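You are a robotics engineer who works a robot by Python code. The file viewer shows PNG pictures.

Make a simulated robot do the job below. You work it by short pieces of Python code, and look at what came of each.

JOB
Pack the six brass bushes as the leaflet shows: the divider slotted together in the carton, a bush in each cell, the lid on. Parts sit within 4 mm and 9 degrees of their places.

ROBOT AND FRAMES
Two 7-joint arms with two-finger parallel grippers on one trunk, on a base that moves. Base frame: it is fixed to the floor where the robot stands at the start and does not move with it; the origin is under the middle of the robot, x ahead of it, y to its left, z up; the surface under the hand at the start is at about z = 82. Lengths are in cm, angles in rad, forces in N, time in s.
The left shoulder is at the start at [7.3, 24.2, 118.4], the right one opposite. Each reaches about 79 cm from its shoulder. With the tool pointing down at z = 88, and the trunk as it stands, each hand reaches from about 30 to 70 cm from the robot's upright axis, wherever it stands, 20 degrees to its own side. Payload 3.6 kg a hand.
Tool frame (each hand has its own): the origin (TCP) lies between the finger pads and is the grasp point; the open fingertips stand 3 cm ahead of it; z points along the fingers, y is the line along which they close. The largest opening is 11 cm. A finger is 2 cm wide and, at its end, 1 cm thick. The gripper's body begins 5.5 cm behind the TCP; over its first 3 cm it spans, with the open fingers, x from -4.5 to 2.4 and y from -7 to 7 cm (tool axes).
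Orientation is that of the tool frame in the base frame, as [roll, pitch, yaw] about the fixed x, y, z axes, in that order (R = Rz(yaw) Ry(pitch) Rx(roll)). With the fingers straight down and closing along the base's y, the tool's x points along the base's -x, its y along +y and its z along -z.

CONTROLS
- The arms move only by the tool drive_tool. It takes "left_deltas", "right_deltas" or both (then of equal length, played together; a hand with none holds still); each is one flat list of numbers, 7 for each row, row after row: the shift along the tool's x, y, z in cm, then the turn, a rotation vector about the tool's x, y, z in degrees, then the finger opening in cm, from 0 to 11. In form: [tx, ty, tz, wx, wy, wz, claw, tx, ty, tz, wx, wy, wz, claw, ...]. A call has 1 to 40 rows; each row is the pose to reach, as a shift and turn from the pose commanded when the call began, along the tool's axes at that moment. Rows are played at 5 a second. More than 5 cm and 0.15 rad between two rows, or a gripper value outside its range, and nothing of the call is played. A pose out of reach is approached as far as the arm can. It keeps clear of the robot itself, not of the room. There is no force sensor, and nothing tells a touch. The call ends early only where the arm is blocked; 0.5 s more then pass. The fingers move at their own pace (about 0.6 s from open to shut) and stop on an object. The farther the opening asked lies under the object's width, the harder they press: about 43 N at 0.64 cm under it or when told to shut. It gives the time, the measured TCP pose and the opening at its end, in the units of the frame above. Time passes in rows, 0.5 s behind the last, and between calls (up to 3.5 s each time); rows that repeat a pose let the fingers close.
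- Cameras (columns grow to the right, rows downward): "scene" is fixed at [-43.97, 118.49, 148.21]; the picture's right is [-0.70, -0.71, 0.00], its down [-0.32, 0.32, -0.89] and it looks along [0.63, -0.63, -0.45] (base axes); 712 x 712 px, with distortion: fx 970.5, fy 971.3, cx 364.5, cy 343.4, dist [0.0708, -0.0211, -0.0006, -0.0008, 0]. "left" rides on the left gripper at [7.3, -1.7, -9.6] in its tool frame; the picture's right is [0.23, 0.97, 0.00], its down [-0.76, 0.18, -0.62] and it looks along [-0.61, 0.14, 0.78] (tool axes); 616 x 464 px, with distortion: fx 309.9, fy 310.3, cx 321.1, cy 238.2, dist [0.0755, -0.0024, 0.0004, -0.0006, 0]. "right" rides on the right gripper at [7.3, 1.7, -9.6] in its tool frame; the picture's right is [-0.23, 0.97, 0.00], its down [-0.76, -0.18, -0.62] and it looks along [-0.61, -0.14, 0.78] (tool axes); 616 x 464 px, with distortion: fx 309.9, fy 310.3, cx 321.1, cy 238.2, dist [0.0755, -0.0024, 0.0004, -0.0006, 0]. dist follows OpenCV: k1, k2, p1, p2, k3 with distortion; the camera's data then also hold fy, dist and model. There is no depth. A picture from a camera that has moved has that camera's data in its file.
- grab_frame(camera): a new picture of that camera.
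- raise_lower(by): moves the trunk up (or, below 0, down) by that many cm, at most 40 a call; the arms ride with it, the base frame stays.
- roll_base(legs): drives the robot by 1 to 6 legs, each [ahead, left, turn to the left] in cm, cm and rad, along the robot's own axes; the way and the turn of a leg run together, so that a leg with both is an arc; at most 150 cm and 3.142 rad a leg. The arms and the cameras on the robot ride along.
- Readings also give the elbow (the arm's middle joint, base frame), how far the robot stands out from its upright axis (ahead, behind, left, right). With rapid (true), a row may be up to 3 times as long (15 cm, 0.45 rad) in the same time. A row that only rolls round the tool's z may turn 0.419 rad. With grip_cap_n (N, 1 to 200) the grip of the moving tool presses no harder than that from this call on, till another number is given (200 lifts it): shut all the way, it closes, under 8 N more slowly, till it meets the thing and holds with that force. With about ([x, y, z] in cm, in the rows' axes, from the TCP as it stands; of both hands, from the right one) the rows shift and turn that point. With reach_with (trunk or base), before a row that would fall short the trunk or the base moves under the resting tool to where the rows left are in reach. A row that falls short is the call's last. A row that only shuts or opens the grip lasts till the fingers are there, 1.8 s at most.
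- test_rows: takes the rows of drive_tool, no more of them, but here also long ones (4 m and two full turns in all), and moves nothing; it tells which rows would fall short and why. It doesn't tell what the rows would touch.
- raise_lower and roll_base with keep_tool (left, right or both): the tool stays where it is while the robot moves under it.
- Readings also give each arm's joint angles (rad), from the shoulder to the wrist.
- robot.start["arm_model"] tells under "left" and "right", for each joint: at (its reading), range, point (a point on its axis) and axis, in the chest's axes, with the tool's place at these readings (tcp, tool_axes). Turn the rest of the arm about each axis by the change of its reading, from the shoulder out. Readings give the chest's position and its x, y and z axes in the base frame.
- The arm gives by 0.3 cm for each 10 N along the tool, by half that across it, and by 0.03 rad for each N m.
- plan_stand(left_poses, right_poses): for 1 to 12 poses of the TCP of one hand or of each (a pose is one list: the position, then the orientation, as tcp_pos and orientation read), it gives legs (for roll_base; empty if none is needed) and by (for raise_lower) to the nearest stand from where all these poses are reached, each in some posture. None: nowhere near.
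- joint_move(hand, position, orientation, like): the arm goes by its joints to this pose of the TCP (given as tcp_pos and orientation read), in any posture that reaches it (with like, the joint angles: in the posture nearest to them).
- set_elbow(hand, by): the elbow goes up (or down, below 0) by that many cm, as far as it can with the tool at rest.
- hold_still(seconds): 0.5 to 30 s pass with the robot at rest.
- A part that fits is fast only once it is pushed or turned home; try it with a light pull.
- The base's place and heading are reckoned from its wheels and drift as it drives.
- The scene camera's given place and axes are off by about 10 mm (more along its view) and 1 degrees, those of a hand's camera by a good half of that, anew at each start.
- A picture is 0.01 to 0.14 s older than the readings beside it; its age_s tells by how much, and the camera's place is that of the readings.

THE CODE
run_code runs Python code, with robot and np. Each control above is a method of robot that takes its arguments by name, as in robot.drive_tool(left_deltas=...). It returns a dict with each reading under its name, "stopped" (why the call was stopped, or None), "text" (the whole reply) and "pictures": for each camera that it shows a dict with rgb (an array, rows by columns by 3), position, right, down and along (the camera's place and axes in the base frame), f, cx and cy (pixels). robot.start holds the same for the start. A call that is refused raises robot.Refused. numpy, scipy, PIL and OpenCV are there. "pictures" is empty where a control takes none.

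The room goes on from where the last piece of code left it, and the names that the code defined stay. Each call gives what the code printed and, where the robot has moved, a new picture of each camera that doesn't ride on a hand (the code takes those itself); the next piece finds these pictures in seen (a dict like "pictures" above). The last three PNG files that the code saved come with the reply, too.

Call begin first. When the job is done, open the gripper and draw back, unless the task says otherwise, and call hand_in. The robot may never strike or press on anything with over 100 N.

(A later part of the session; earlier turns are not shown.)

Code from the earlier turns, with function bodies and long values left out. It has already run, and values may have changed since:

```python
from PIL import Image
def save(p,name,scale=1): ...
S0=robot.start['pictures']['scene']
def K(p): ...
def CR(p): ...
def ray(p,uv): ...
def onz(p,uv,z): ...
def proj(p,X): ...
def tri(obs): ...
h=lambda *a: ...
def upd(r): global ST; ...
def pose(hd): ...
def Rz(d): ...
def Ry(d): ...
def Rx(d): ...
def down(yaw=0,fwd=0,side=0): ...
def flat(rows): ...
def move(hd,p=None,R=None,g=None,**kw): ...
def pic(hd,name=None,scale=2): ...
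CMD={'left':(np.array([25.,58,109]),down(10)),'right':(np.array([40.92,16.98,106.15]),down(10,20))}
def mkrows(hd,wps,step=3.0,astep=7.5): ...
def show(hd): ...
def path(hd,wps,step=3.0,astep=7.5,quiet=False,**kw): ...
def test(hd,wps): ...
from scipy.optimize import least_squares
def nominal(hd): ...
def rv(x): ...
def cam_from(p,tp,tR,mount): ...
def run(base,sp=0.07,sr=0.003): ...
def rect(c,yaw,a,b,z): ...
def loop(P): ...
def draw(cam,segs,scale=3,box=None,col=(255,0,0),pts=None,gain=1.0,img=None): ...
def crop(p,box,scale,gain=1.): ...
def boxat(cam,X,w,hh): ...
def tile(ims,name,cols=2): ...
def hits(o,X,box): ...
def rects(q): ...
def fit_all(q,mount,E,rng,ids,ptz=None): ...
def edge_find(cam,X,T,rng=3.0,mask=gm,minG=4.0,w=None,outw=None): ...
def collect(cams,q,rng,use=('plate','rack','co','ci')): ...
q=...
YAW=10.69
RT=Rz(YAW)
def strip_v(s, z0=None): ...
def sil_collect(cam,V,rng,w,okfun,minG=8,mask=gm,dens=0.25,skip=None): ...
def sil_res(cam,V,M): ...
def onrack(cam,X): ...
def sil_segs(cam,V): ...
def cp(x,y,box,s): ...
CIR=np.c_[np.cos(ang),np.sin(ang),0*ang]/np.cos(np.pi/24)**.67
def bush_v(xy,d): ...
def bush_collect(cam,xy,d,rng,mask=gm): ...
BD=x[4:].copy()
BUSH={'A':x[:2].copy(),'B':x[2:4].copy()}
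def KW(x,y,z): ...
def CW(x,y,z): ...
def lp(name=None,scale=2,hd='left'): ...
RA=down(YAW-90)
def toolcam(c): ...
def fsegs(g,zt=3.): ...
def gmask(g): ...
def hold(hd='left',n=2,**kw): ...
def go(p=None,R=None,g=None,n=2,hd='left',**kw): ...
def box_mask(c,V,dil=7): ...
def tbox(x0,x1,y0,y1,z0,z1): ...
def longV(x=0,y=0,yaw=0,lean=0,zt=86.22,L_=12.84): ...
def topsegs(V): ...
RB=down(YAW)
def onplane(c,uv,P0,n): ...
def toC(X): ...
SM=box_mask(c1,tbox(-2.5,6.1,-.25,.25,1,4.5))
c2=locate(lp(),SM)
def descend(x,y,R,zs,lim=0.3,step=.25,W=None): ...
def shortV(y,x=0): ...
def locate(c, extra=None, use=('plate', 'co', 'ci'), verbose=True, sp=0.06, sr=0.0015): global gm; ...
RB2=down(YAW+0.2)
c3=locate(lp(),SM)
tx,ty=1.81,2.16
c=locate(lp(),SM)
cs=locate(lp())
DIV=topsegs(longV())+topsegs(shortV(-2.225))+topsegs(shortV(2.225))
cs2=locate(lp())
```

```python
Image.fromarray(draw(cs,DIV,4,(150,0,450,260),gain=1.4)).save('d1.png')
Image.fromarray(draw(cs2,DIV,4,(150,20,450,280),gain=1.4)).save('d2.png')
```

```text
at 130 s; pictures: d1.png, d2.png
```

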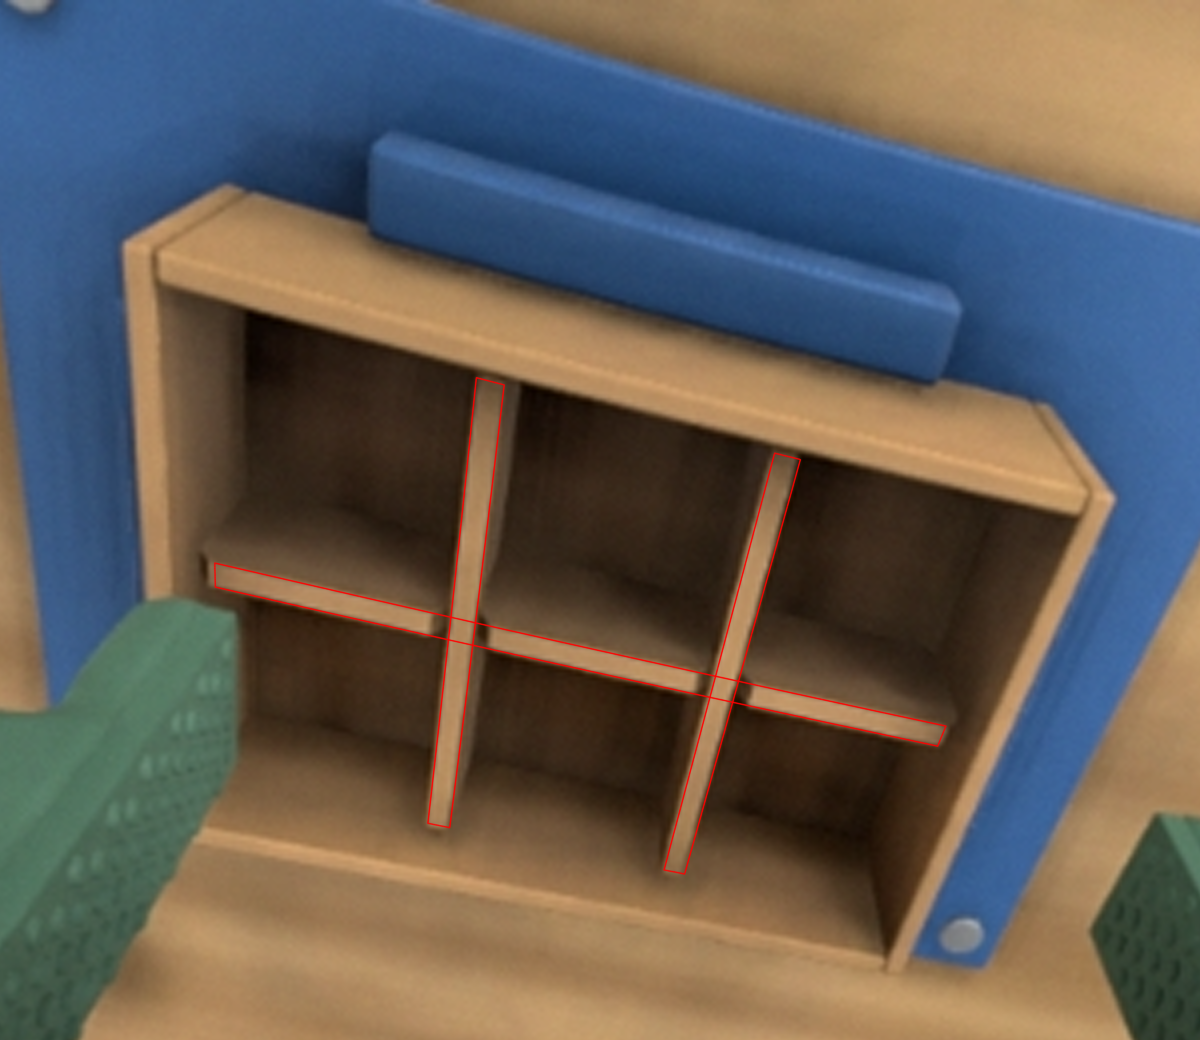

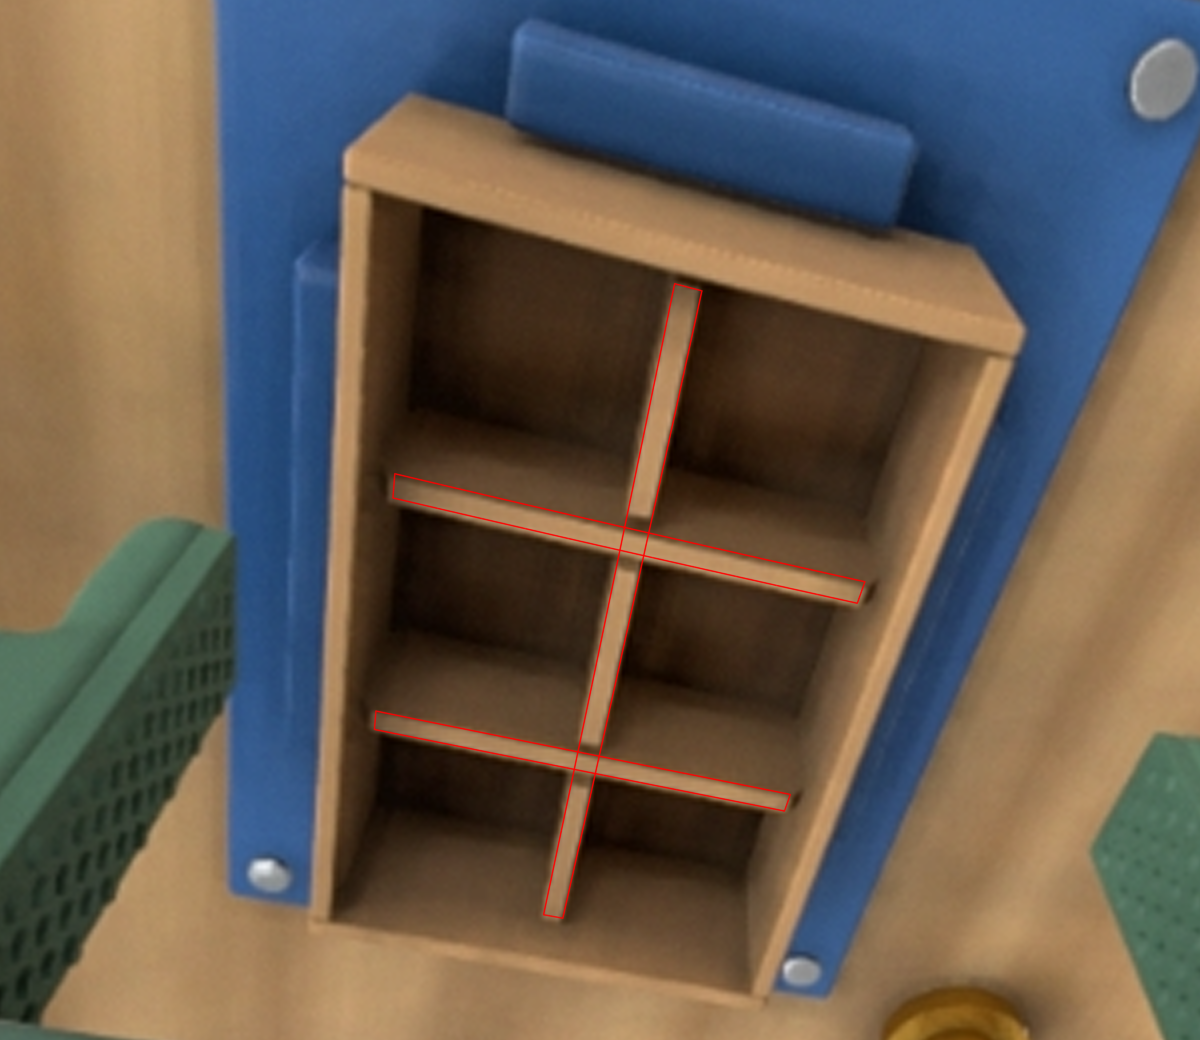

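```python
RR=rects(q)
P3=np.array([RR['plate'][0][2],RR['plate'][0][1],RR['plate'][0][0],RR['rack'][0][2],RR['rack'][0][1],RR['rack'][0][0],RR['co'][0][2],RR['co'][0][3],RR['co'][0][0],RR['co'][0][1],np.r_[BUSH['A'],86.12],np.r_[BUSH['B'],86.12]])
U2=(np.array([(660,912),(862,990),(1026,842),(449,1103),(627,1187),(789,1040),(730,839),(848,755),(966,790),(856,878),(799,714),(442,832)])+.5)/2-.5
def scam(p,x):
    o=dict(p); o['position']=np.array(S0['position'])+x[:3]; M=rv(x[3:])@CR(S0); o['right'],o['down'],o['along']=M.T; o['cam']='scene'; o['id']=-np.random.randint(1,1e9); return o
so=least_squares(lambda x:np.r_[(proj(scam(S0,x),P3)-U2).ravel()/.7,x[:3]/1.2,x[3:]/.02],np.zeros(6)); SX=so.x; print(SX,np.abs(so.fun[:24]).max()*.7)
SC=scam(S0,SX)
for k,uv in dict(C=(900,662),D=(479,712),E=(279,706),F=(1150,585)).items():
    BUSH[k]=onz(SC,(np.array(uv)+.5)/2-.5,86.12)[0,:2]
print(BUSH)
print('leaflet',onz(SC,h(640,751,927,567,444,687).reshape(-1,2),82.3))
print('lid',onz(SC,h(972,675,1158,712,1199,658,1023,625).reshape(-1,2),84.4))
for k,yw in [('A',YAW),('C',YAW),('B',YAW),('D',YAW+45),('E',YAW),('F',-45)]:
    print(k,end=' '); test('left',[(np.r_[BUSH[k],97],down(yw)),(np.r_[BUSH[k],88.2],down(yw))])
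```

```text
[ 0.065  0.901  1.186 -0.003 -0.007  0.006] 3.0448900722416847
{'A': array([40.723, 29.919]), 'B': array([45.25 , 57.959]), 'C': array([41.437, 18.252]), 'D': array([57.151, 45.868]), 'E': array([67.968, 55.46 ]), 'F': array([36.671, -7.161])}
leaflet [[49.952 36.961 82.3  ]
 [57.635 -4.18  82.3  ]
 [68.455 40.757 82.3  ]]
lid [[38.312 13.379 84.4  ]
 [24.858  8.547 84.4  ]
 [27.916 -1.356 84.4  ]
 [41.252  3.366 84.4  ]]
A every row is in reach
C every row is in reach
B every row is in reach
D every row is in reach
E left hand would fall short: row 2, 3 (row 2: the arm is stretched; short by 11.8 cm and 0.436 rad; no clear posture reaches the last pose from here; it does with the base 10.0 cm ahead and 0.0 to the left and the trunk moved by -30.0; with reach_with the robot looks for a place from which the rows are in reach)
F left hand would fall short: row 3, 4 (row 3: the arm would meet the other arm; short by 10.4 cm and 0.122 rad; another posture of the arm reaches the last pose; with reach_with the robot looks for a place from which the rows are in reach)
at 130 s; pictures: scene
```

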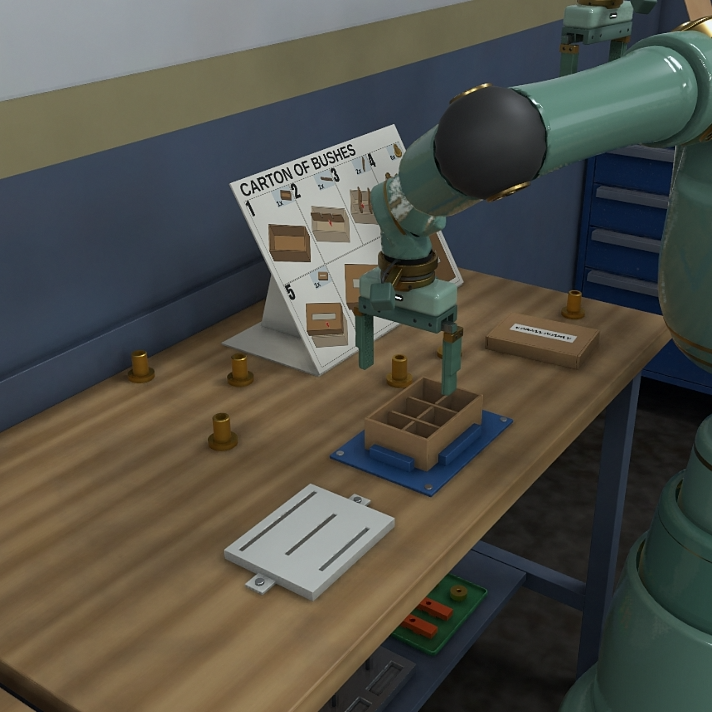

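```python
ZG=88.24
def find_bush(c,xy,z0=None,rngs=(7,4,2.5),extra=None):
    d=BD.copy(); x=np.array(xy,float); m=gmask(c['gap']) if c['cam']=='left' else None
    if z0 is not None: d[0]=z0
    for rng in rngs:
        MM=bush_collect(c,x,d,rng,m)
        so=least_squares(lambda x:np.concatenate([sil_res(c,V,Mk)/.4 for V,Mk in zip(bush_v(x,d),MM)]),x,loss='soft_l1'); x=so.x
    print('bush',x,'moved',x-xy,'n',len(so.fun),'rms',round(np.sqrt(np.mean(so.fun**2))*.4,2))
    im=draw(c,sum([sil_segs(c,V) for V in bush_v(x,d)],[]),4,boxat(c,np.r_[x,d[0]+2],180,180),gain=1.2)
    return x,im
def tcp_for(xy,R,offx,z):
    # bush at tool x = offx (and tool y = +0.035 in the camera's model)
    return np.r_[xy,z]-R@np.array([offx,0.035,0])
cnt=[0]
def out(ims,cols=2):
    cnt[0]+=1; tile(ims,f'o{cnt[0]}.png',cols)
path('left',[(CW(5,-2,97),RB,5.0),(tcp_for(BUSH['A'],RB,0,95),RB,5.0)]); hold()
x1,i1=find_bush(lp(),BUSH['A'])
go(tcp_for(x1,RB,0,90.5),RB,step=1.5)
x2,i2=find_bush(lp(),x1)
go(tcp_for(x2,RB,0,ZG),RB,step=.8)
x3,i3=find_bush(lp(),x2)
out([i1,i2,i3])
```

```text
left t 133.9 p [40.56 29.77 94.93] rpy [ 0.32  0.29 10.75] gap 5.02 | err [-0.17 -0.11 -0.07] [0.26 0.34 0.06] q [ 1.04  1.04 -1.28  1.92  1.75 -1.76  1.6 ]
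left t 134.3 p [40.55 29.76 94.94] rpy [ 0.26  0.17 10.75] gap 5.02 | err [-0.18 -0.12 -0.06] [0.23 0.22 0.06] q [ 1.04  1.04 -1.28  1.93  1.75 -1.76  1.6 ]
pic 53 left
bush [40.738 30.003] moved [0.015 0.084] n 40 rms 0.57
left t 135.6 p [40.72 30.   90.5 ] rpy [ 0.26  0.17 10.75] gap 5.02 | err [-0.02  0.03  0.  ] [0.23 0.22 0.06] q [ 0.95  1.   -1.29  1.84  1.63 -1.65  1.52]
pic 54 left
bush [40.715 29.953] moved [-0.022 -0.05 ] n 34 rms 0.61
left t 136.7 p [40.73 29.92 88.1 ] rpy [ 0.26  0.17 10.75] gap 5.02 | err [ 0.01  0.   -0.14] [0.23 0.22 0.06] q [ 0.91  0.97 -1.29  1.79  1.57 -1.59  1.48]
pic 55 left
bush [40.723 30.033] moved [0.008 0.079] n 44 rms 0.43
at 137 s; pictures: scene, o1.png
```

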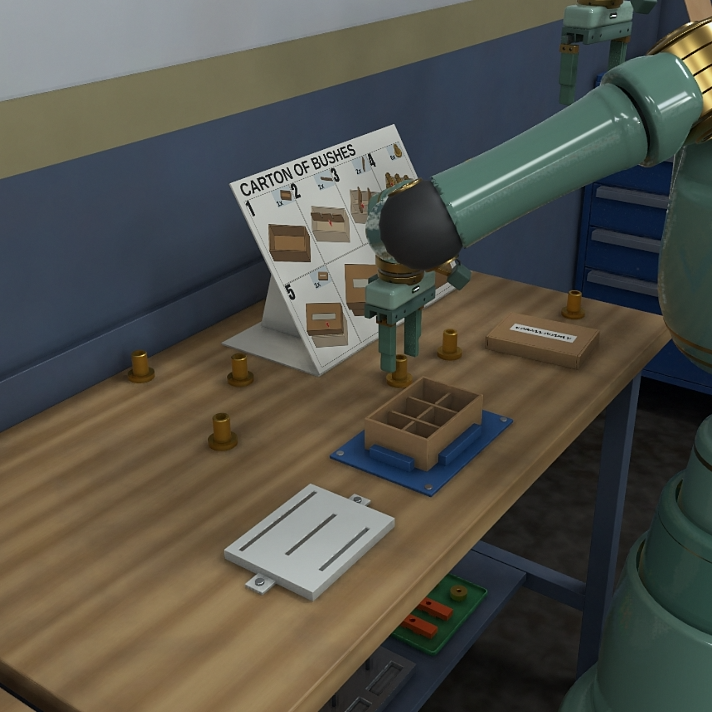

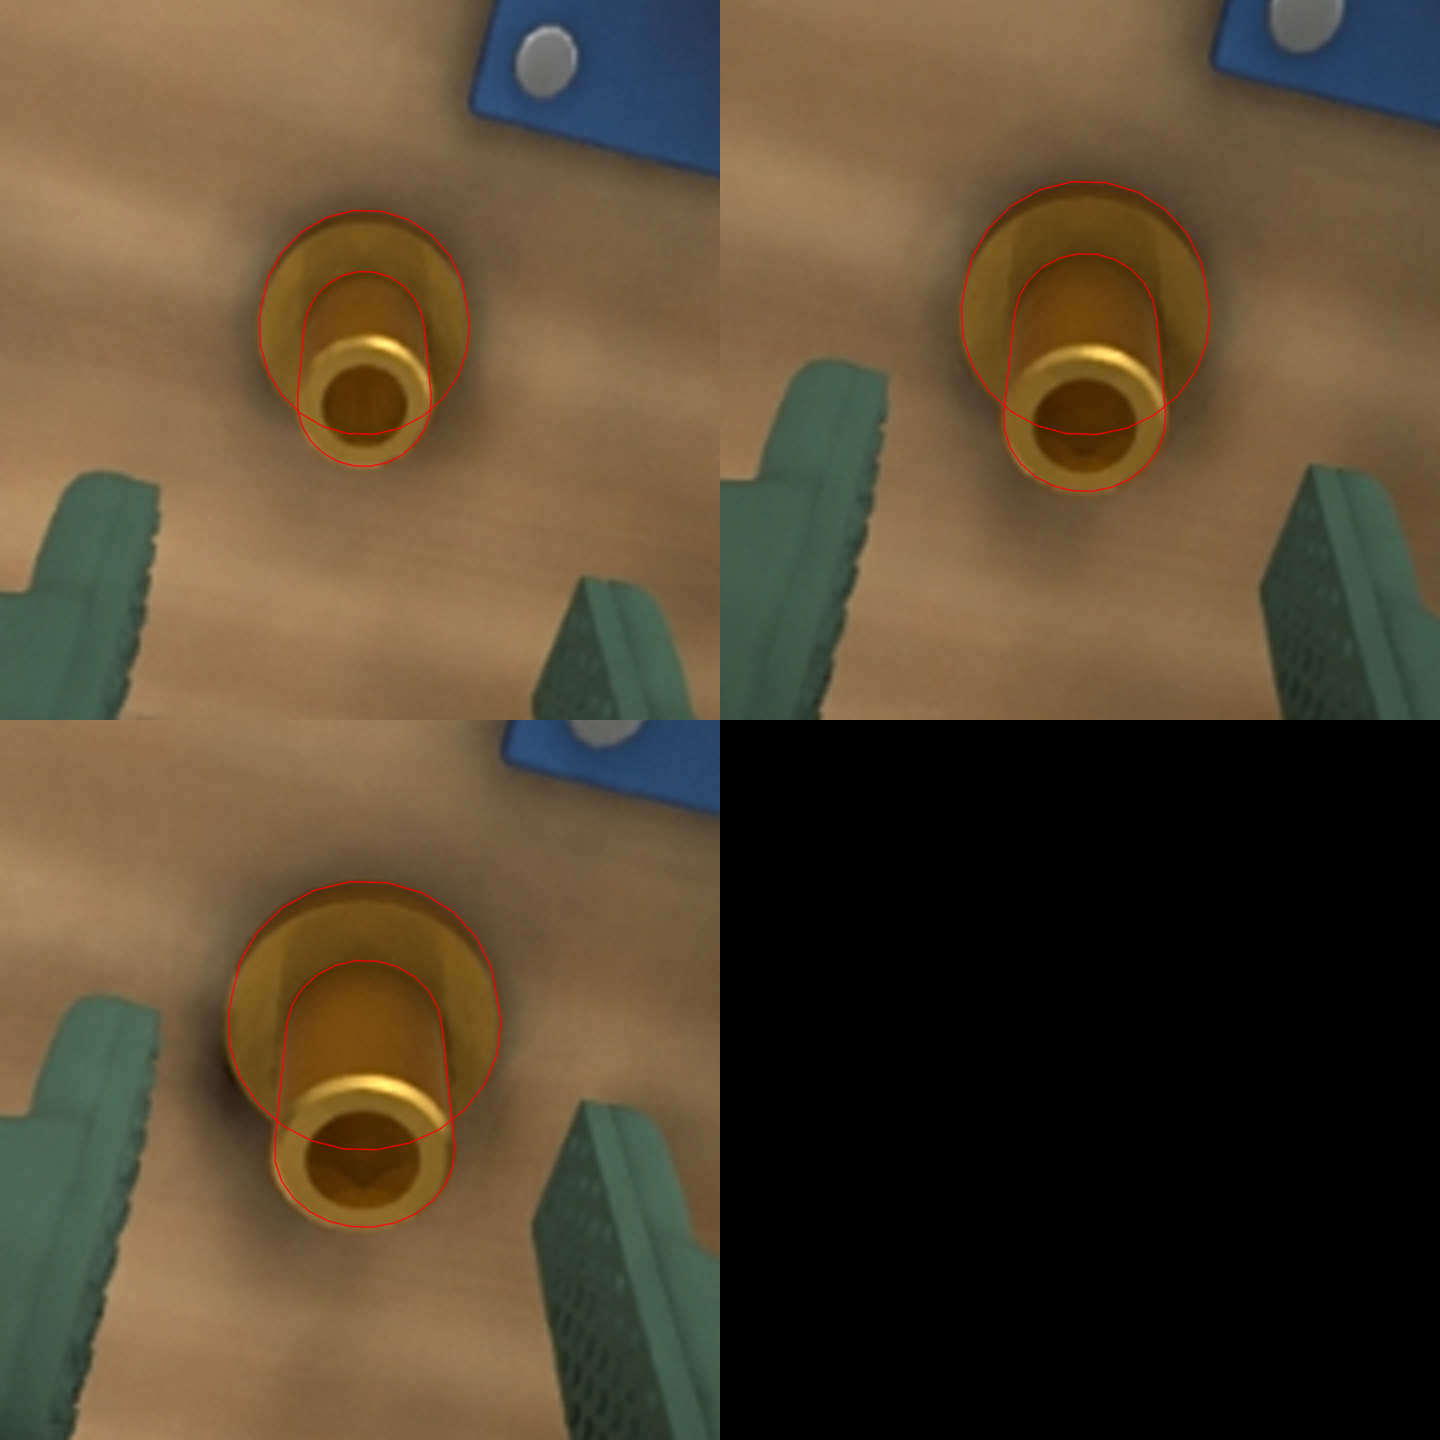

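```python
def inhand(c,offx,zg):
    tp,tR=c['cmd']; z0=BD[0]+tp[2]-zg
    x0=(tp+tR@np.array([offx,.035,0]))[:2]
    m=gmask(c['gap']); d=BD.copy(); d[0]=z0; x=np.r_[x0,x0]
    Vs=lambda x:[bush_v(x[:2],d)[0],bush_v(x[2:],d)[1]]
    for rng in(4,2.5):
        MM=bush_collect(c,x[:2],d,rng,m)
        so=least_squares(lambda x:np.concatenate([sil_res(c,V,Mk)/.4 for V,Mk in zip(Vs(x),MM)]+[(x[2:]-x[:2])/.1]),x,loss='soft_l1'); x=so.x
    t=tR.T@(np.r_[x[:2],tp[2]]-tp); t2=tR.T@(np.r_[x[2:],tp[2]]-tp)
    print('in hand: flange',t[:2].round(3),'tube',t2[:2].round(3),'n',[len(k) for k in MM],'rms',round(np.sqrt(np.mean(so.fun**2))*.4,2),'gap',c['gap'])
    return t[:2],draw(c,sum([sil_segs(c,V) for V in Vs(x)],[]),4,(250,70,430,250),gain=1.2)
go(None,None,2.7,n=1,grip_cap_n=30)
go(None,None,0.0,n=6)
t0,i1=inhand(lp(),0,ZG)
p=CMD['left'][0].copy()
go(p+[0,0,1.5],step=.5)
t1,i2=inhand(lp(),0,ZG)
out([i1,i2])
```

```text
left t 137.9 p [40.76 29.95 88.12] rpy [ 0.32  0.29 10.75] gap 2.67 | err [ 0.04  0.03 -0.12] [0.26 0.34 0.06] q [ 0.91  0.97 -1.29  1.79  1.57 -1.6   1.48]
left t 139.7 p [40.77 29.92 88.11] rpy [ 0.26  0.29 10.75] gap 2.13 | err [ 0.05  0.   -0.13] [0.21 0.33 0.06] q [ 0.91  0.97 -1.29  1.79  1.57 -1.6   1.48]
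pic 56 left
in hand: flange [-0.002  0.   ] tube [-0.002  0.056] n [29, 6] rms 0.24 gap 2.13
left t 140.8 p [40.68 29.94 89.56] rpy [ 0.26  0.29 10.75] gap 2.13 | err [-0.04  0.02 -0.18] [0.21 0.33 0.06] q [ 0.93  0.99 -1.29  1.82  1.61 -1.63  1.5 ]
pic 57 left
in hand: flange [-0.006 -0.004] tube [-0.001  0.045] n [29, 6] rms 0.48 gap 2.13
at 141 s; pictures: scene, o2.png
```

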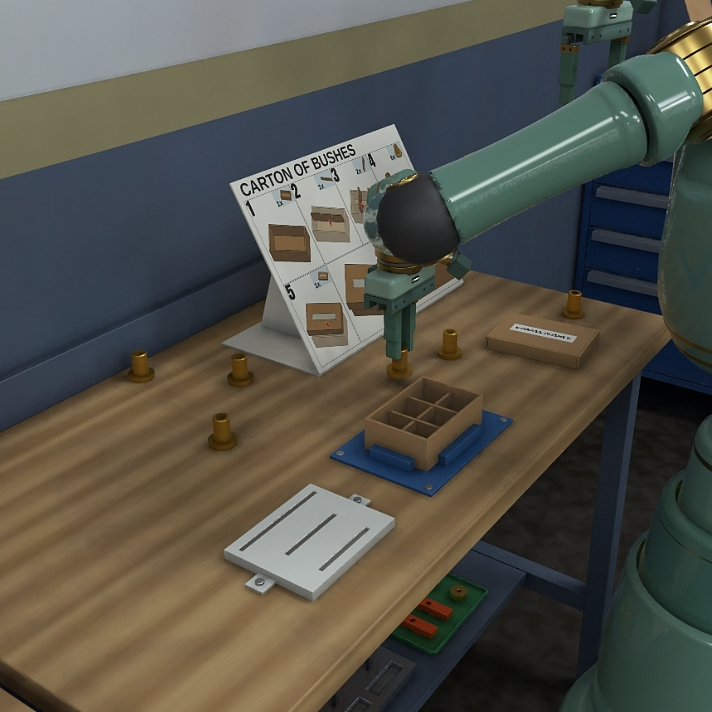

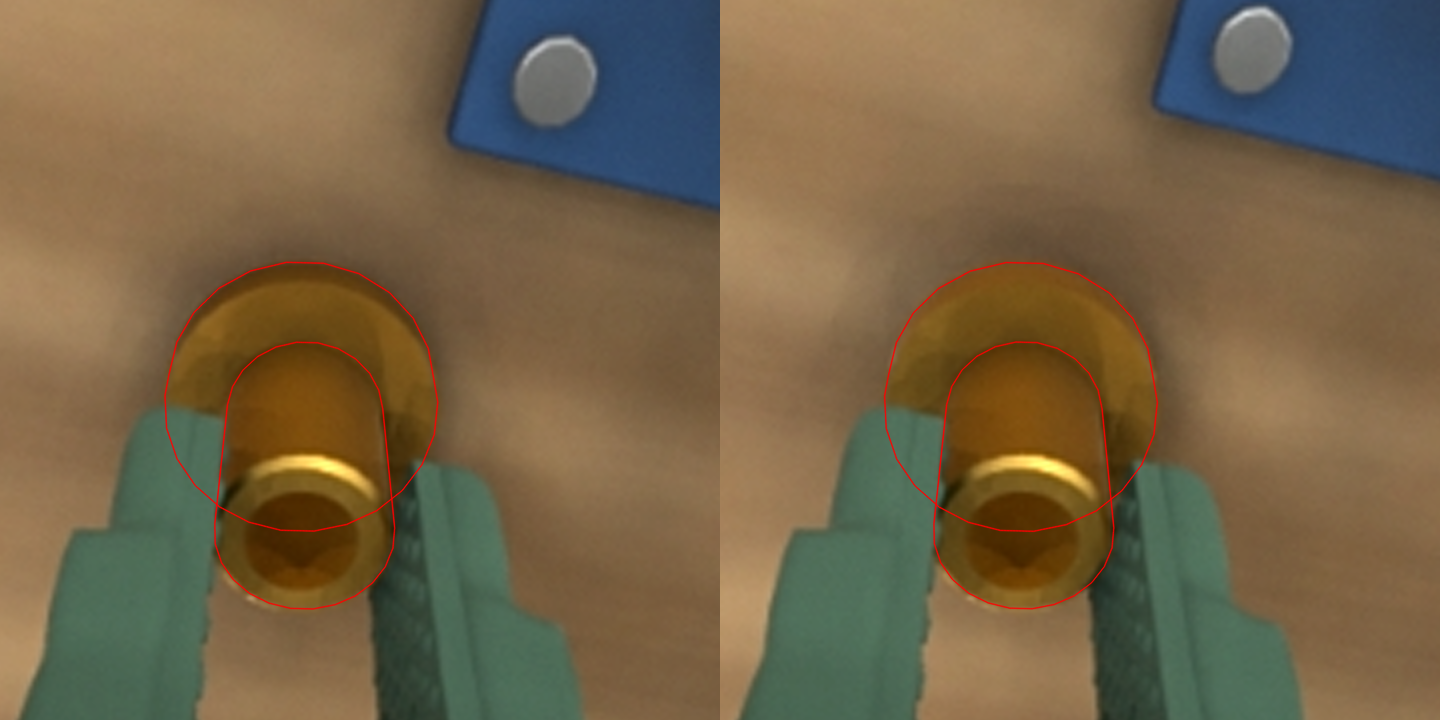

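```python
def bmask(c,offx):
    return box_mask(c,np.vstack([CIR*2.0+[offx,0,6.1],CIR*2.0+[offx,0,5.2],CIR*1.2+[offx,0,2]]))
def above(cell,R,t,offx,z=93.6):
    tgt=CW(cell[0],cell[1],z)-R@np.array([t[0],t[1],0])
    p=CMD['left'][0].copy(); p[2]=max(p[2],96)
    path('left',[(p,None)],step=2,quiet=True)
    path('left',[(np.r_[tgt[:2],96],R)],step=2.5,astep=6,quiet=True)
    go(tgt,R,step=.8,n=3)
    c=lp(); c=locate(c,bmask(c,offx)); 
    xy=toC(tgt)[:2]-c['rel'][:2]
    bot=c['atp']+c['atR']@np.array([t[0],t[1],5.96]); print('flange at',toC(bot).round(2),'cell',cell)
    xy=toC(tgt)[:2]+(np.array(cell)-toC(bot)[:2])
    return xy,c
cell=(-2.23,0.0)
xy,c=above(cell,RB,t1,0)
i1=draw(c,DIV,3,(180,0,500,280),gain=1.4)
ok=descend(*xy,RB,[93.2,92.7,92.3,91.9,91.5])
c=lp(); c=locate(c,bmask(c,0))
out([i1,draw(c,[],3,(180,0,500,280),gain=1.4)])
```

```text
left t 145.3 p [25.29 38.59 93.46] rpy [ 0.09  0.06 10.81] gap 2.13 | err [-0.08  0.02 -0.14] [0.08 0.07 0.12] q [ 0.77  1.59 -1.34  2.31  1.47 -1.3   1.39]
pic 58 left
locate n 98 rms 0.08 hand err [-0.02  0.01 -0.01] [0.03 0.06 0.07] carton [ 0.05 -0.04] 0.04 REL [-0.07  0.06 -0.01] 0.03
flange at [-2.3   0.06 87.63] cell (-2.23, 0.0)
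93.2 lag [ 0.02 -0.09 -0.14] gap 2.13
92.7 lag [-0.13 -0.05 -0.09] gap 2.13
92.3 lag [-0.09  0.11 -0.08] gap 2.13
91.9 lag [-0.03  0.02 -0.13] gap 2.13
91.5 lag [-0.09  0.16  0.1 ] gap 2.13
pic 59 left
locate n 91 rms 0.08 hand err [-0.02  0.02  0.03] [0.05 0.06 0.09] carton [ 0.05 -0.04] 0.04 REL [-0.07  0.06  0.03] 0.04
at 149 s; pictures: scene, o3.png
```

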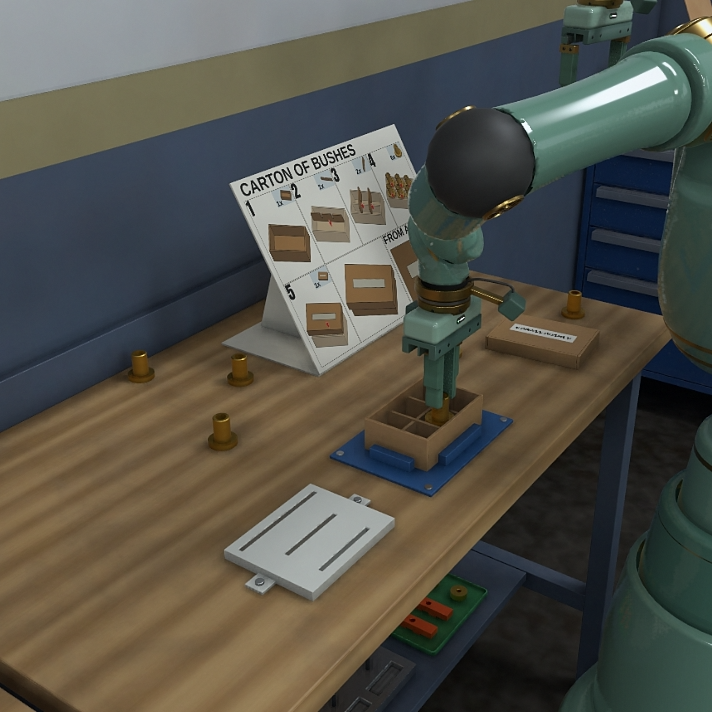

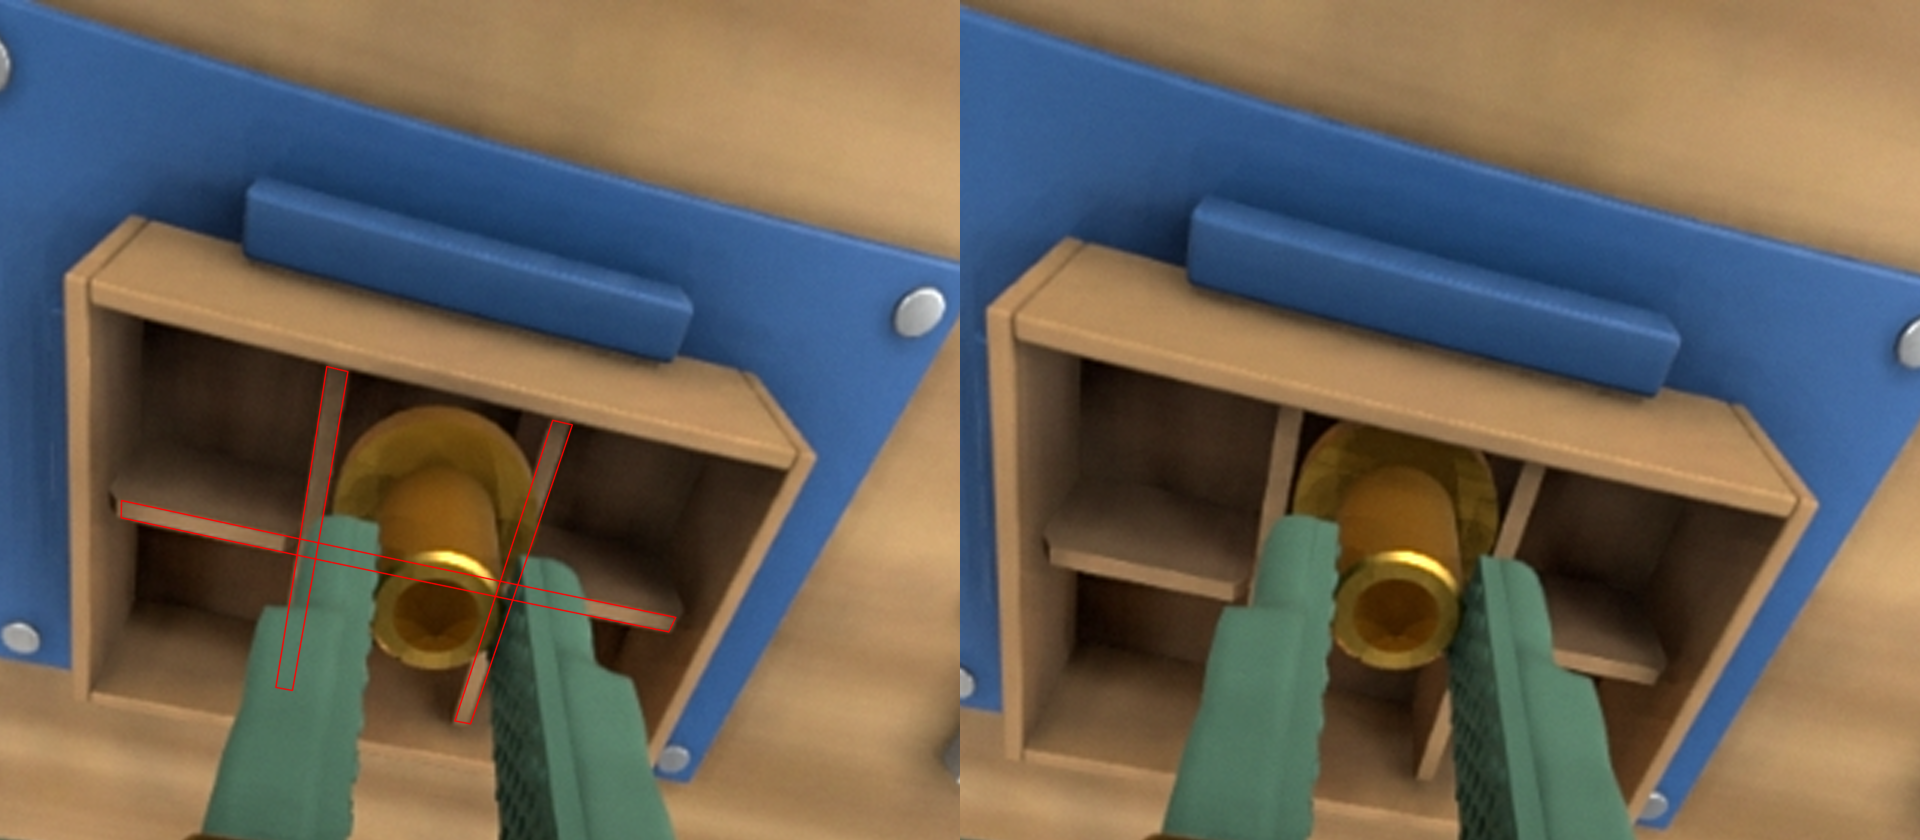

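```python
def finish(xy,R,zend=89.16,g=2.55):
    ok=descend(*xy,R,[90.6,89.8,89.4,zend],step=.35)
    c=lp(); i1=draw(c,[],3,(180,0,500,280),gain=1.4)
    if not ok: out([i1],1); raise RuntimeError('resistance')
    path('left',[(None,None,g)]*3)
    i2=draw(lp(),[],3,(180,0,500,280),gain=1.4)
    go(CW(*xy,90.6),R,step=.5,n=0,quiet=True)
    go(CW(*xy,96),R,g=5,step=2,n=1)
    c=locate(lp())
    return [i1,i2,draw(c,[],3,(180,0,500,280),gain=1.4)]
out(finish(xy,RB))
```

```text
90.6 lag [ 0.06  0.07 -0.11] gap 2.13
89.8 lag [-0.04  0.03 -0.05] gap 2.13
89.4 lag [-0.04  0.08 -0.09] gap 2.13
89.16 lag [-0.05  0.05 -0.09] gap 2.13
pic 60 left
left t 153.4 p [25.43 38.62 89.05] rpy [ 0.03  0.06 10.81] gap 2.55 | err [-0.03  0.09 -0.11] [0.02 0.06 0.12] q [ 0.7   1.5  -1.39  2.21  1.34 -1.21  1.39]
pic 61 left
left t 155.3 p [25.42 38.48 96.03] rpy [ 0.09 -0.06 10.81] gap 5.03 | err [-0.04 -0.05  0.03] [ 0.1  -0.04  0.12] q [ 0.78  1.63 -1.28  2.36  1.55 -1.35  1.4 ]
pic 62 left
locate n 92 rms 0.08 hand err [-0.03  0.03  0.13] [0.05 0.03 0.08] carton [0.08 0.04] 0.13 REL [-0.11 -0.    0.13] -0.05
at 155 s; pictures: scene, o4.png
```

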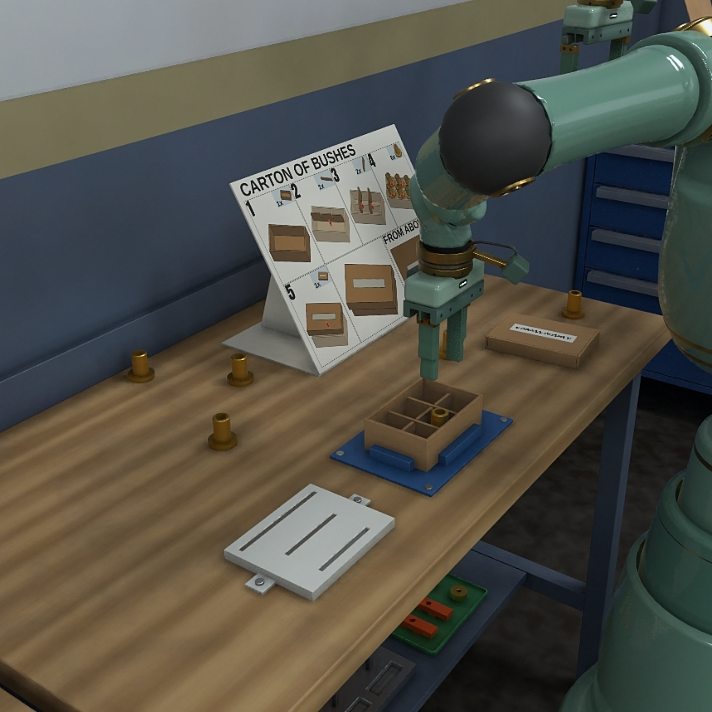

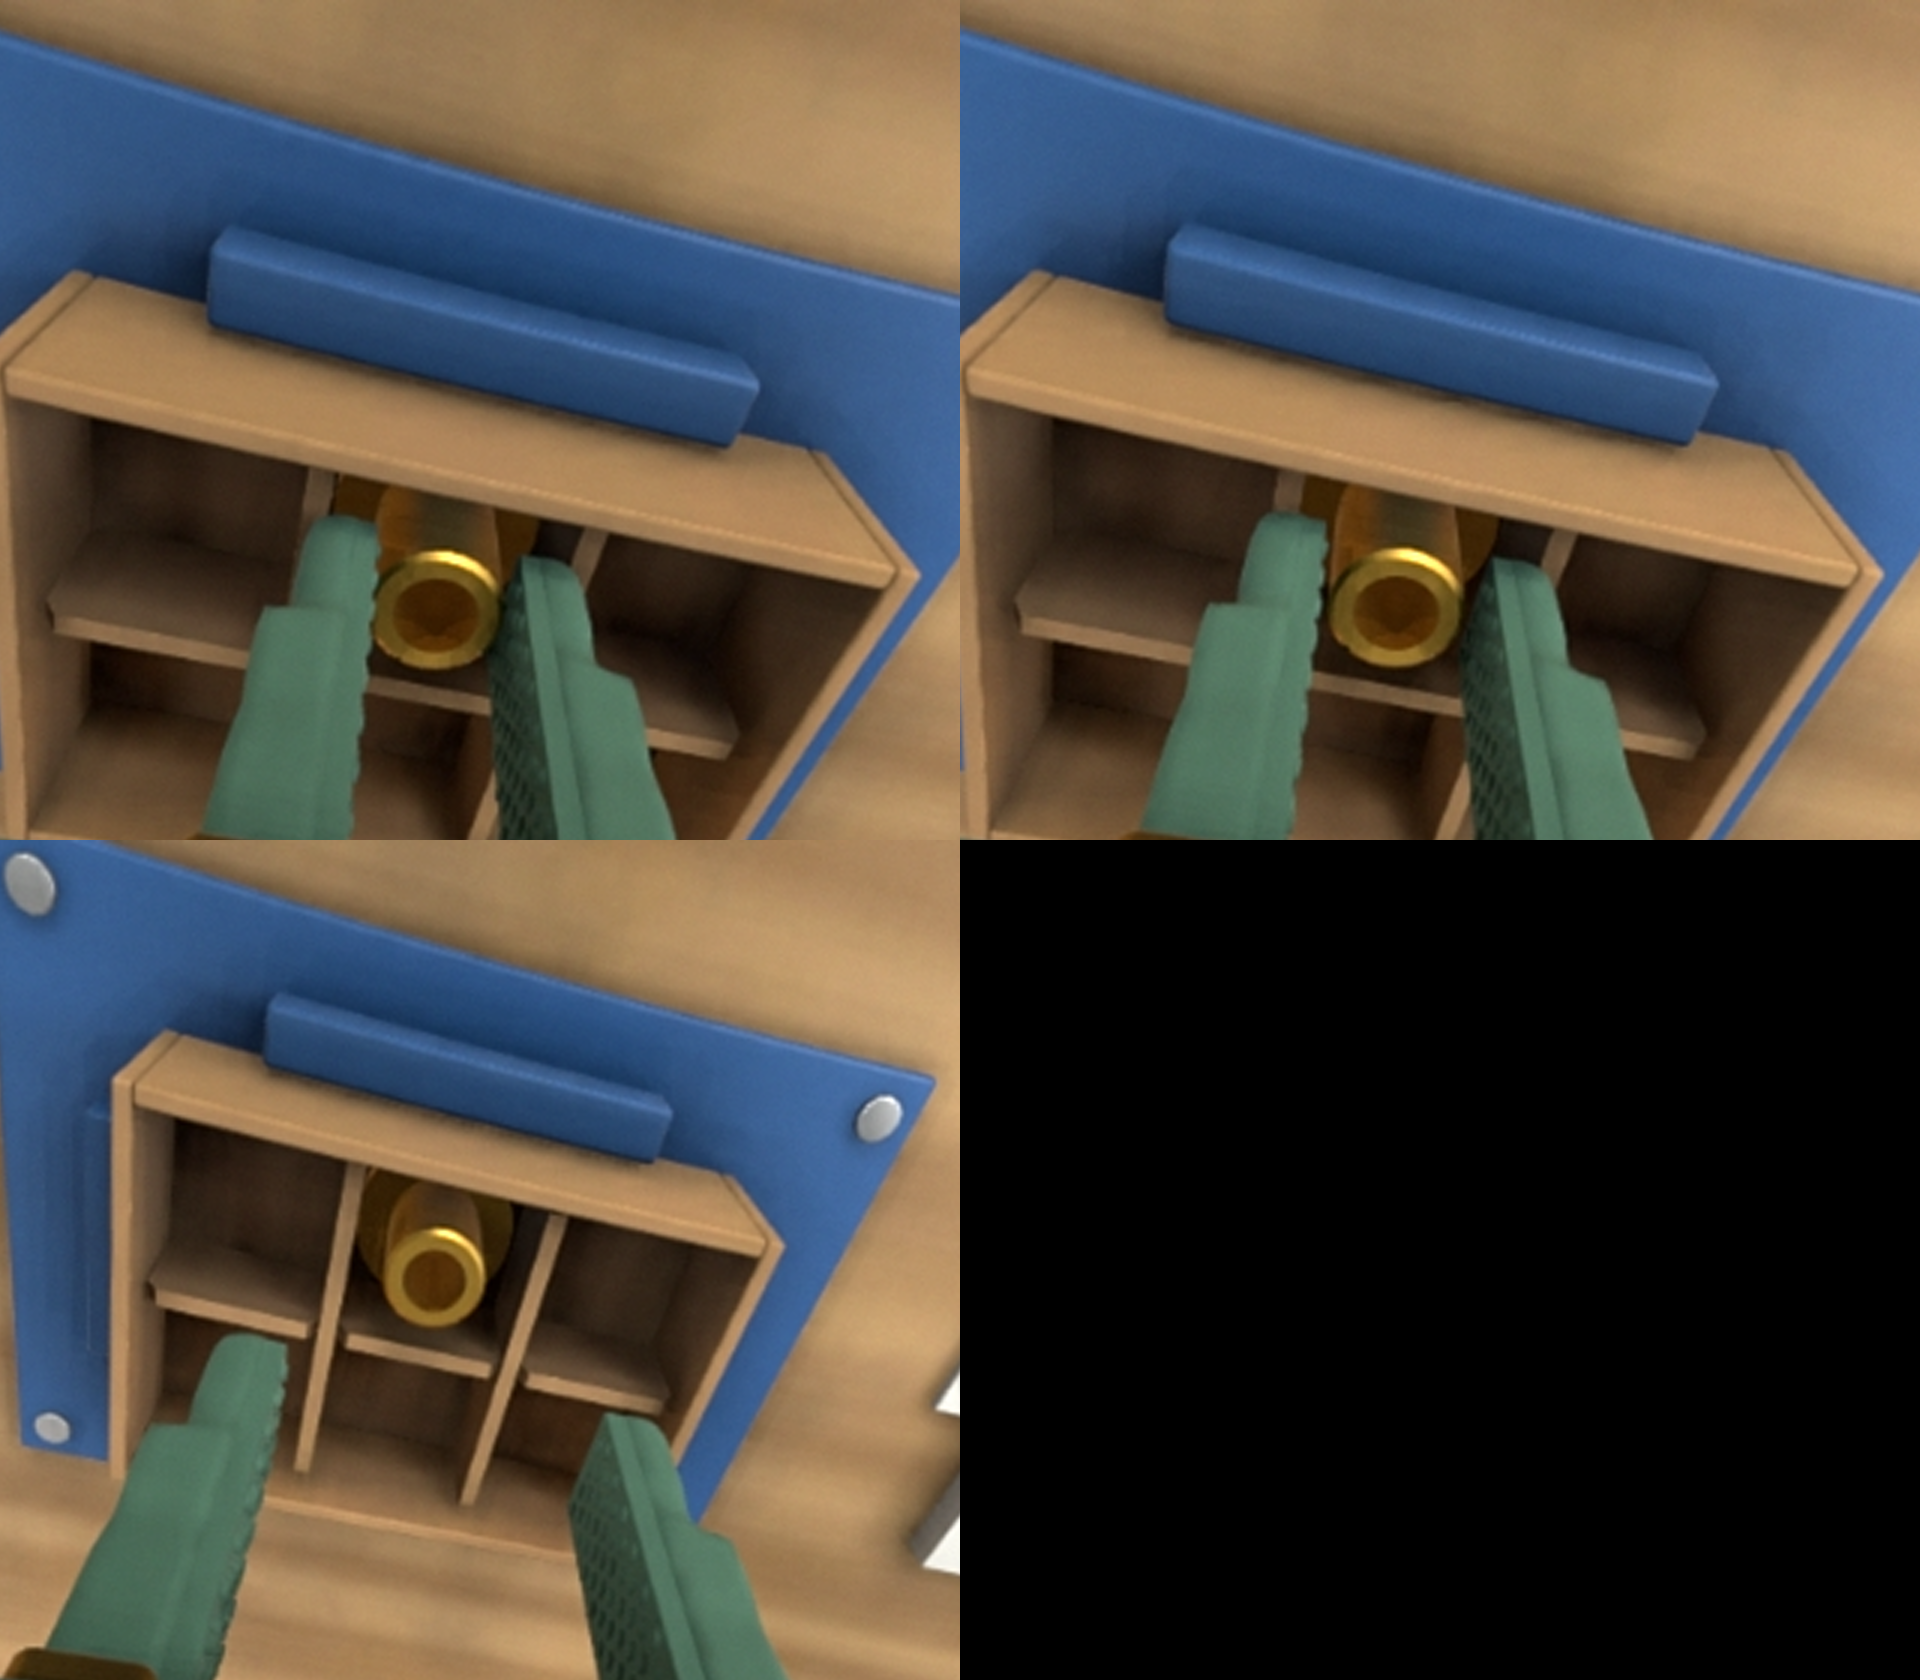

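```python
print('cabinet foot',onz(SC,h(1270,745,1290,752).reshape(-1,2),0))
r=test('right',[((32,-36,120),down(-10))])
if 'every row' in r['text']: move('right',(32,-36,120),down(-10))
def approach(k,R,offx,via=None,zg=ZG,zh=95):
    wp=[(w,R,5.0) for w in (via or [])]+[(tcp_for(BUSH[k],R,offx,zh),R,5.0)]
    path('left',wp); hold(quiet=True)
    x1,i1=find_bush(lp(),BUSH[k],rngs=(12,7,4,2.5))
    go(tcp_for(x1,R,offx,90.5),R,step=1.5)
    x2,i2=find_bush(lp(),x1)
    if np.linalg.norm(x2-x1)>0.4: out([i1,i2]); raise RuntimeError('unsure')
    go(tcp_for(x2,R,offx,zg),R,step=.8)
    x3,i3=find_bush(lp(),x2); BUSH[k]=x3
    return [i1,i3]
def grab(offx,zg=ZG):
    go(None,None,2.7,n=1,grip_cap_n=30,quiet=True)
    go(None,None,0.0,n=6)
    t0,i1=inhand(lp(),offx,zg)
    go(CMD['left'][0]+[0,0,1.5],step=.5)
    t1,i2=inhand(lp(),offx,zg)
    return t1,[i1,i2]
Rm=down(YAW-45); Rp=down(YAW+45)
ims=approach('C',RB,-0.55,via=[CW(3,-5,97)])
out(ims)
```

```text
cabinet foot [[  94.718 -138.364    0.   ]
 [  91.189 -138.54     0.   ]]
every row is in reach
right t 157.8 p [ 32.02 -36.   119.94] rpy [ 0.15 -0.06 -9.66] gap 10.96 | err [ 0.02  0.   -0.06] [ 0.14 -0.08  0.34] q [ 2.58  1.4  -2.17  2.23  2.63 -2.16  1.73]
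left t 160.4 p [40.6  18.24 94.88] rpy [ 0.21  0.06 10.81] gap 5.03 | err [-0.3   0.12 -0.12] [0.19 0.09 0.12] q [ 1.09  0.74 -1.35  1.92  1.74 -1.89  1.93]
pic 63 left
bush [41.458 18.335] moved [0.021 0.083] n 46 rms 0.73
left t 162.2 p [40.81 18.12 90.38] rpy [ 0.09  0.06 10.81] gap 5.03 | err [-0.11 -0.08 -0.12] [0.08 0.07 0.12] q [ 1.    0.71 -1.36  1.83  1.61 -1.79  1.84]
pic 64 left
bush [41.352 18.387] moved [-0.106  0.052] n 46 rms 0.87
left t 163.5 p [40.8  18.22 88.2 ] rpy [ 0.09  0.06 10.81] gap 5.03 | err [-0.02 -0.03 -0.04] [0.08 0.07 0.12] q [ 0.96  0.69 -1.36  1.78  1.55 -1.74  1.8 ]
pic 65 left
bush [41.288 18.469] moved [-0.063  0.082] n 42 rms 0.64
at 164 s; pictures: scene, o5.png
```

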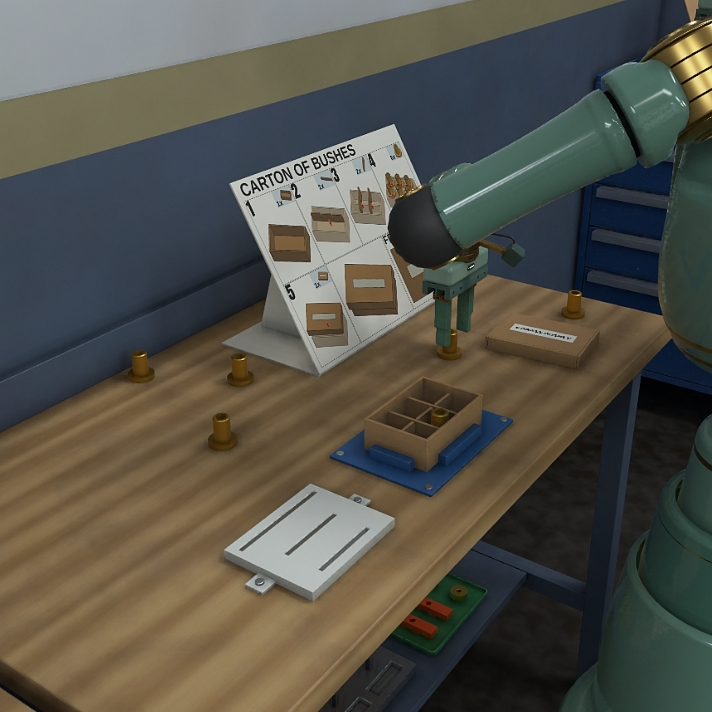

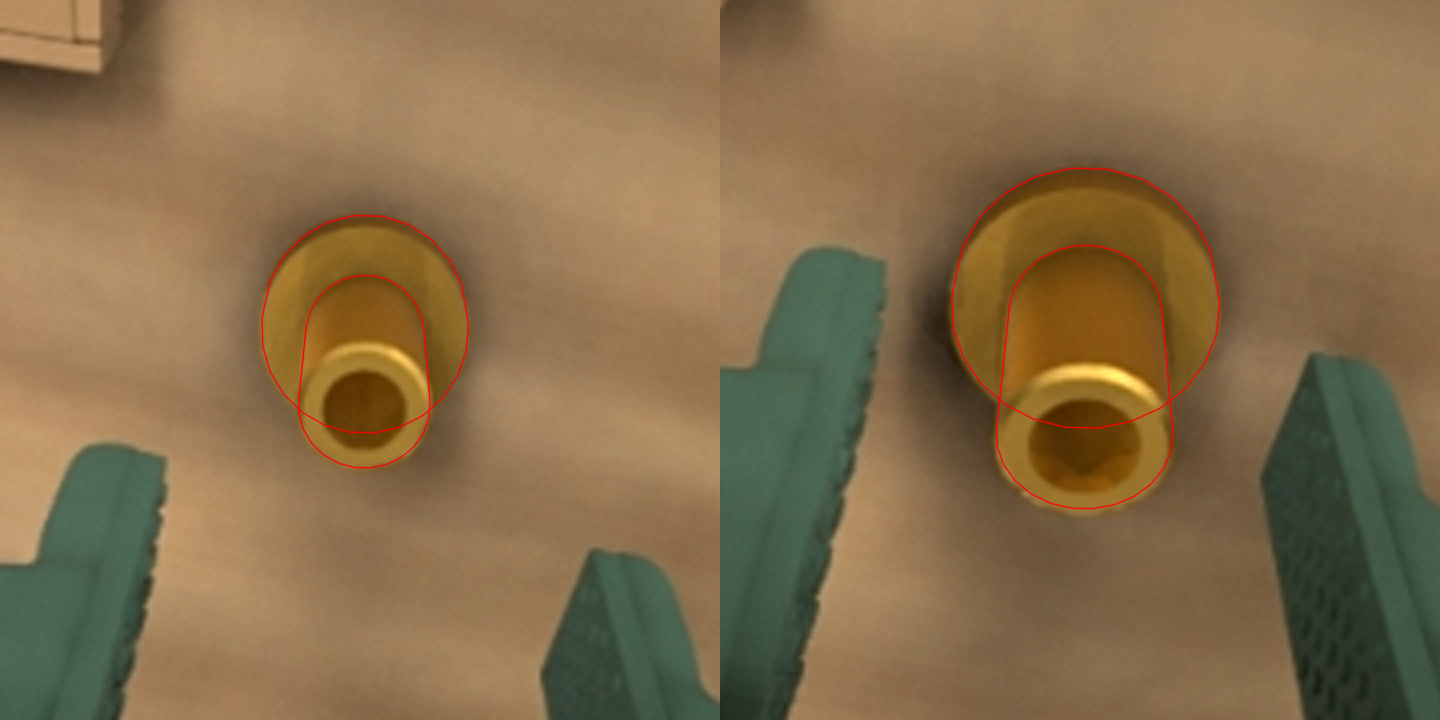

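```python
t1,ims=grab(-0.55)
cell=(2.23,-4.45)
xy,c=above(cell,Rm,t1,-0.55)
def fing(c,g,z):
    S=[]
    for s in(-1,1):
        P=np.array([(-1,s*g/2,0),(1,s*g/2,0),(1,s*(g/2+1),0),(-1,s*(g/2+1),0)])@c['cmd'][1].T+CW(*xy,z)+RT@np.r_[c['rel'][:2],0]
        S.append(toC(P)[:,:2])
    P=np.vstack(S); print('finger clearance to walls',(4.265-np.abs(P[:,0]).max()).round(2),(6.49-np.abs(P[:,1]).max()).round(2))
fing(c,2.55,0)
out(ims+[draw(c,DIV,2.4,(180,0,480,300),gain=1.4),draw(c,[],4,(250,70,430,250),gain=1.2)])
```

```text
left t 167.1 p [40.81 18.34 88.09] rpy [ 0.09  0.17 10.81] gap 2.07 | err [-0.01  0.09 -0.15] [0.06 0.19 0.12] q [ 0.96  0.69 -1.36  1.78  1.55 -1.74  1.79]
pic 66 left
in hand: flange [-0.512  0.005] tube [-0.546 -0.003] n [24, 5] rms 0.37 gap 2.07
left t 168.2 p [40.84 18.27 89.73] rpy [ 0.09  0.17 10.81] gap 2.07 | err [ 0.02  0.02 -0.01] [0.06 0.19 0.12] q [ 0.99  0.7  -1.36  1.82  1.59 -1.78  1.83]
pic 67 left
in hand: flange [-0.533 -0.027] tube [-0.532  0.005] n [24, 5] rms 0.37 gap 2.07
left t 172.9 p [30.01 35.23 93.52] rpy [  0.09   0.17 -34.35] gap 2.07 | err [-0.15 -0.12 -0.08] [ 0.17  0.09 -0.04] q [ 0.79  1.39 -1.24  2.23  1.56 -1.5   0.72]
pic 68 left
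locate n 60 rms 0.08 hand err [-0.04 -0.03  0.03] [-0.01  0.04 -0.1 ] carton [0.05 0.04] -0.07 REL [-0.08 -0.06  0.03] -0.04
flange at [ 2.14 -4.51 87.67] cell (2.23, -4.45)
finger clearance to walls 0.07 0.12
at 173 s; pictures: scene, o6.png
```

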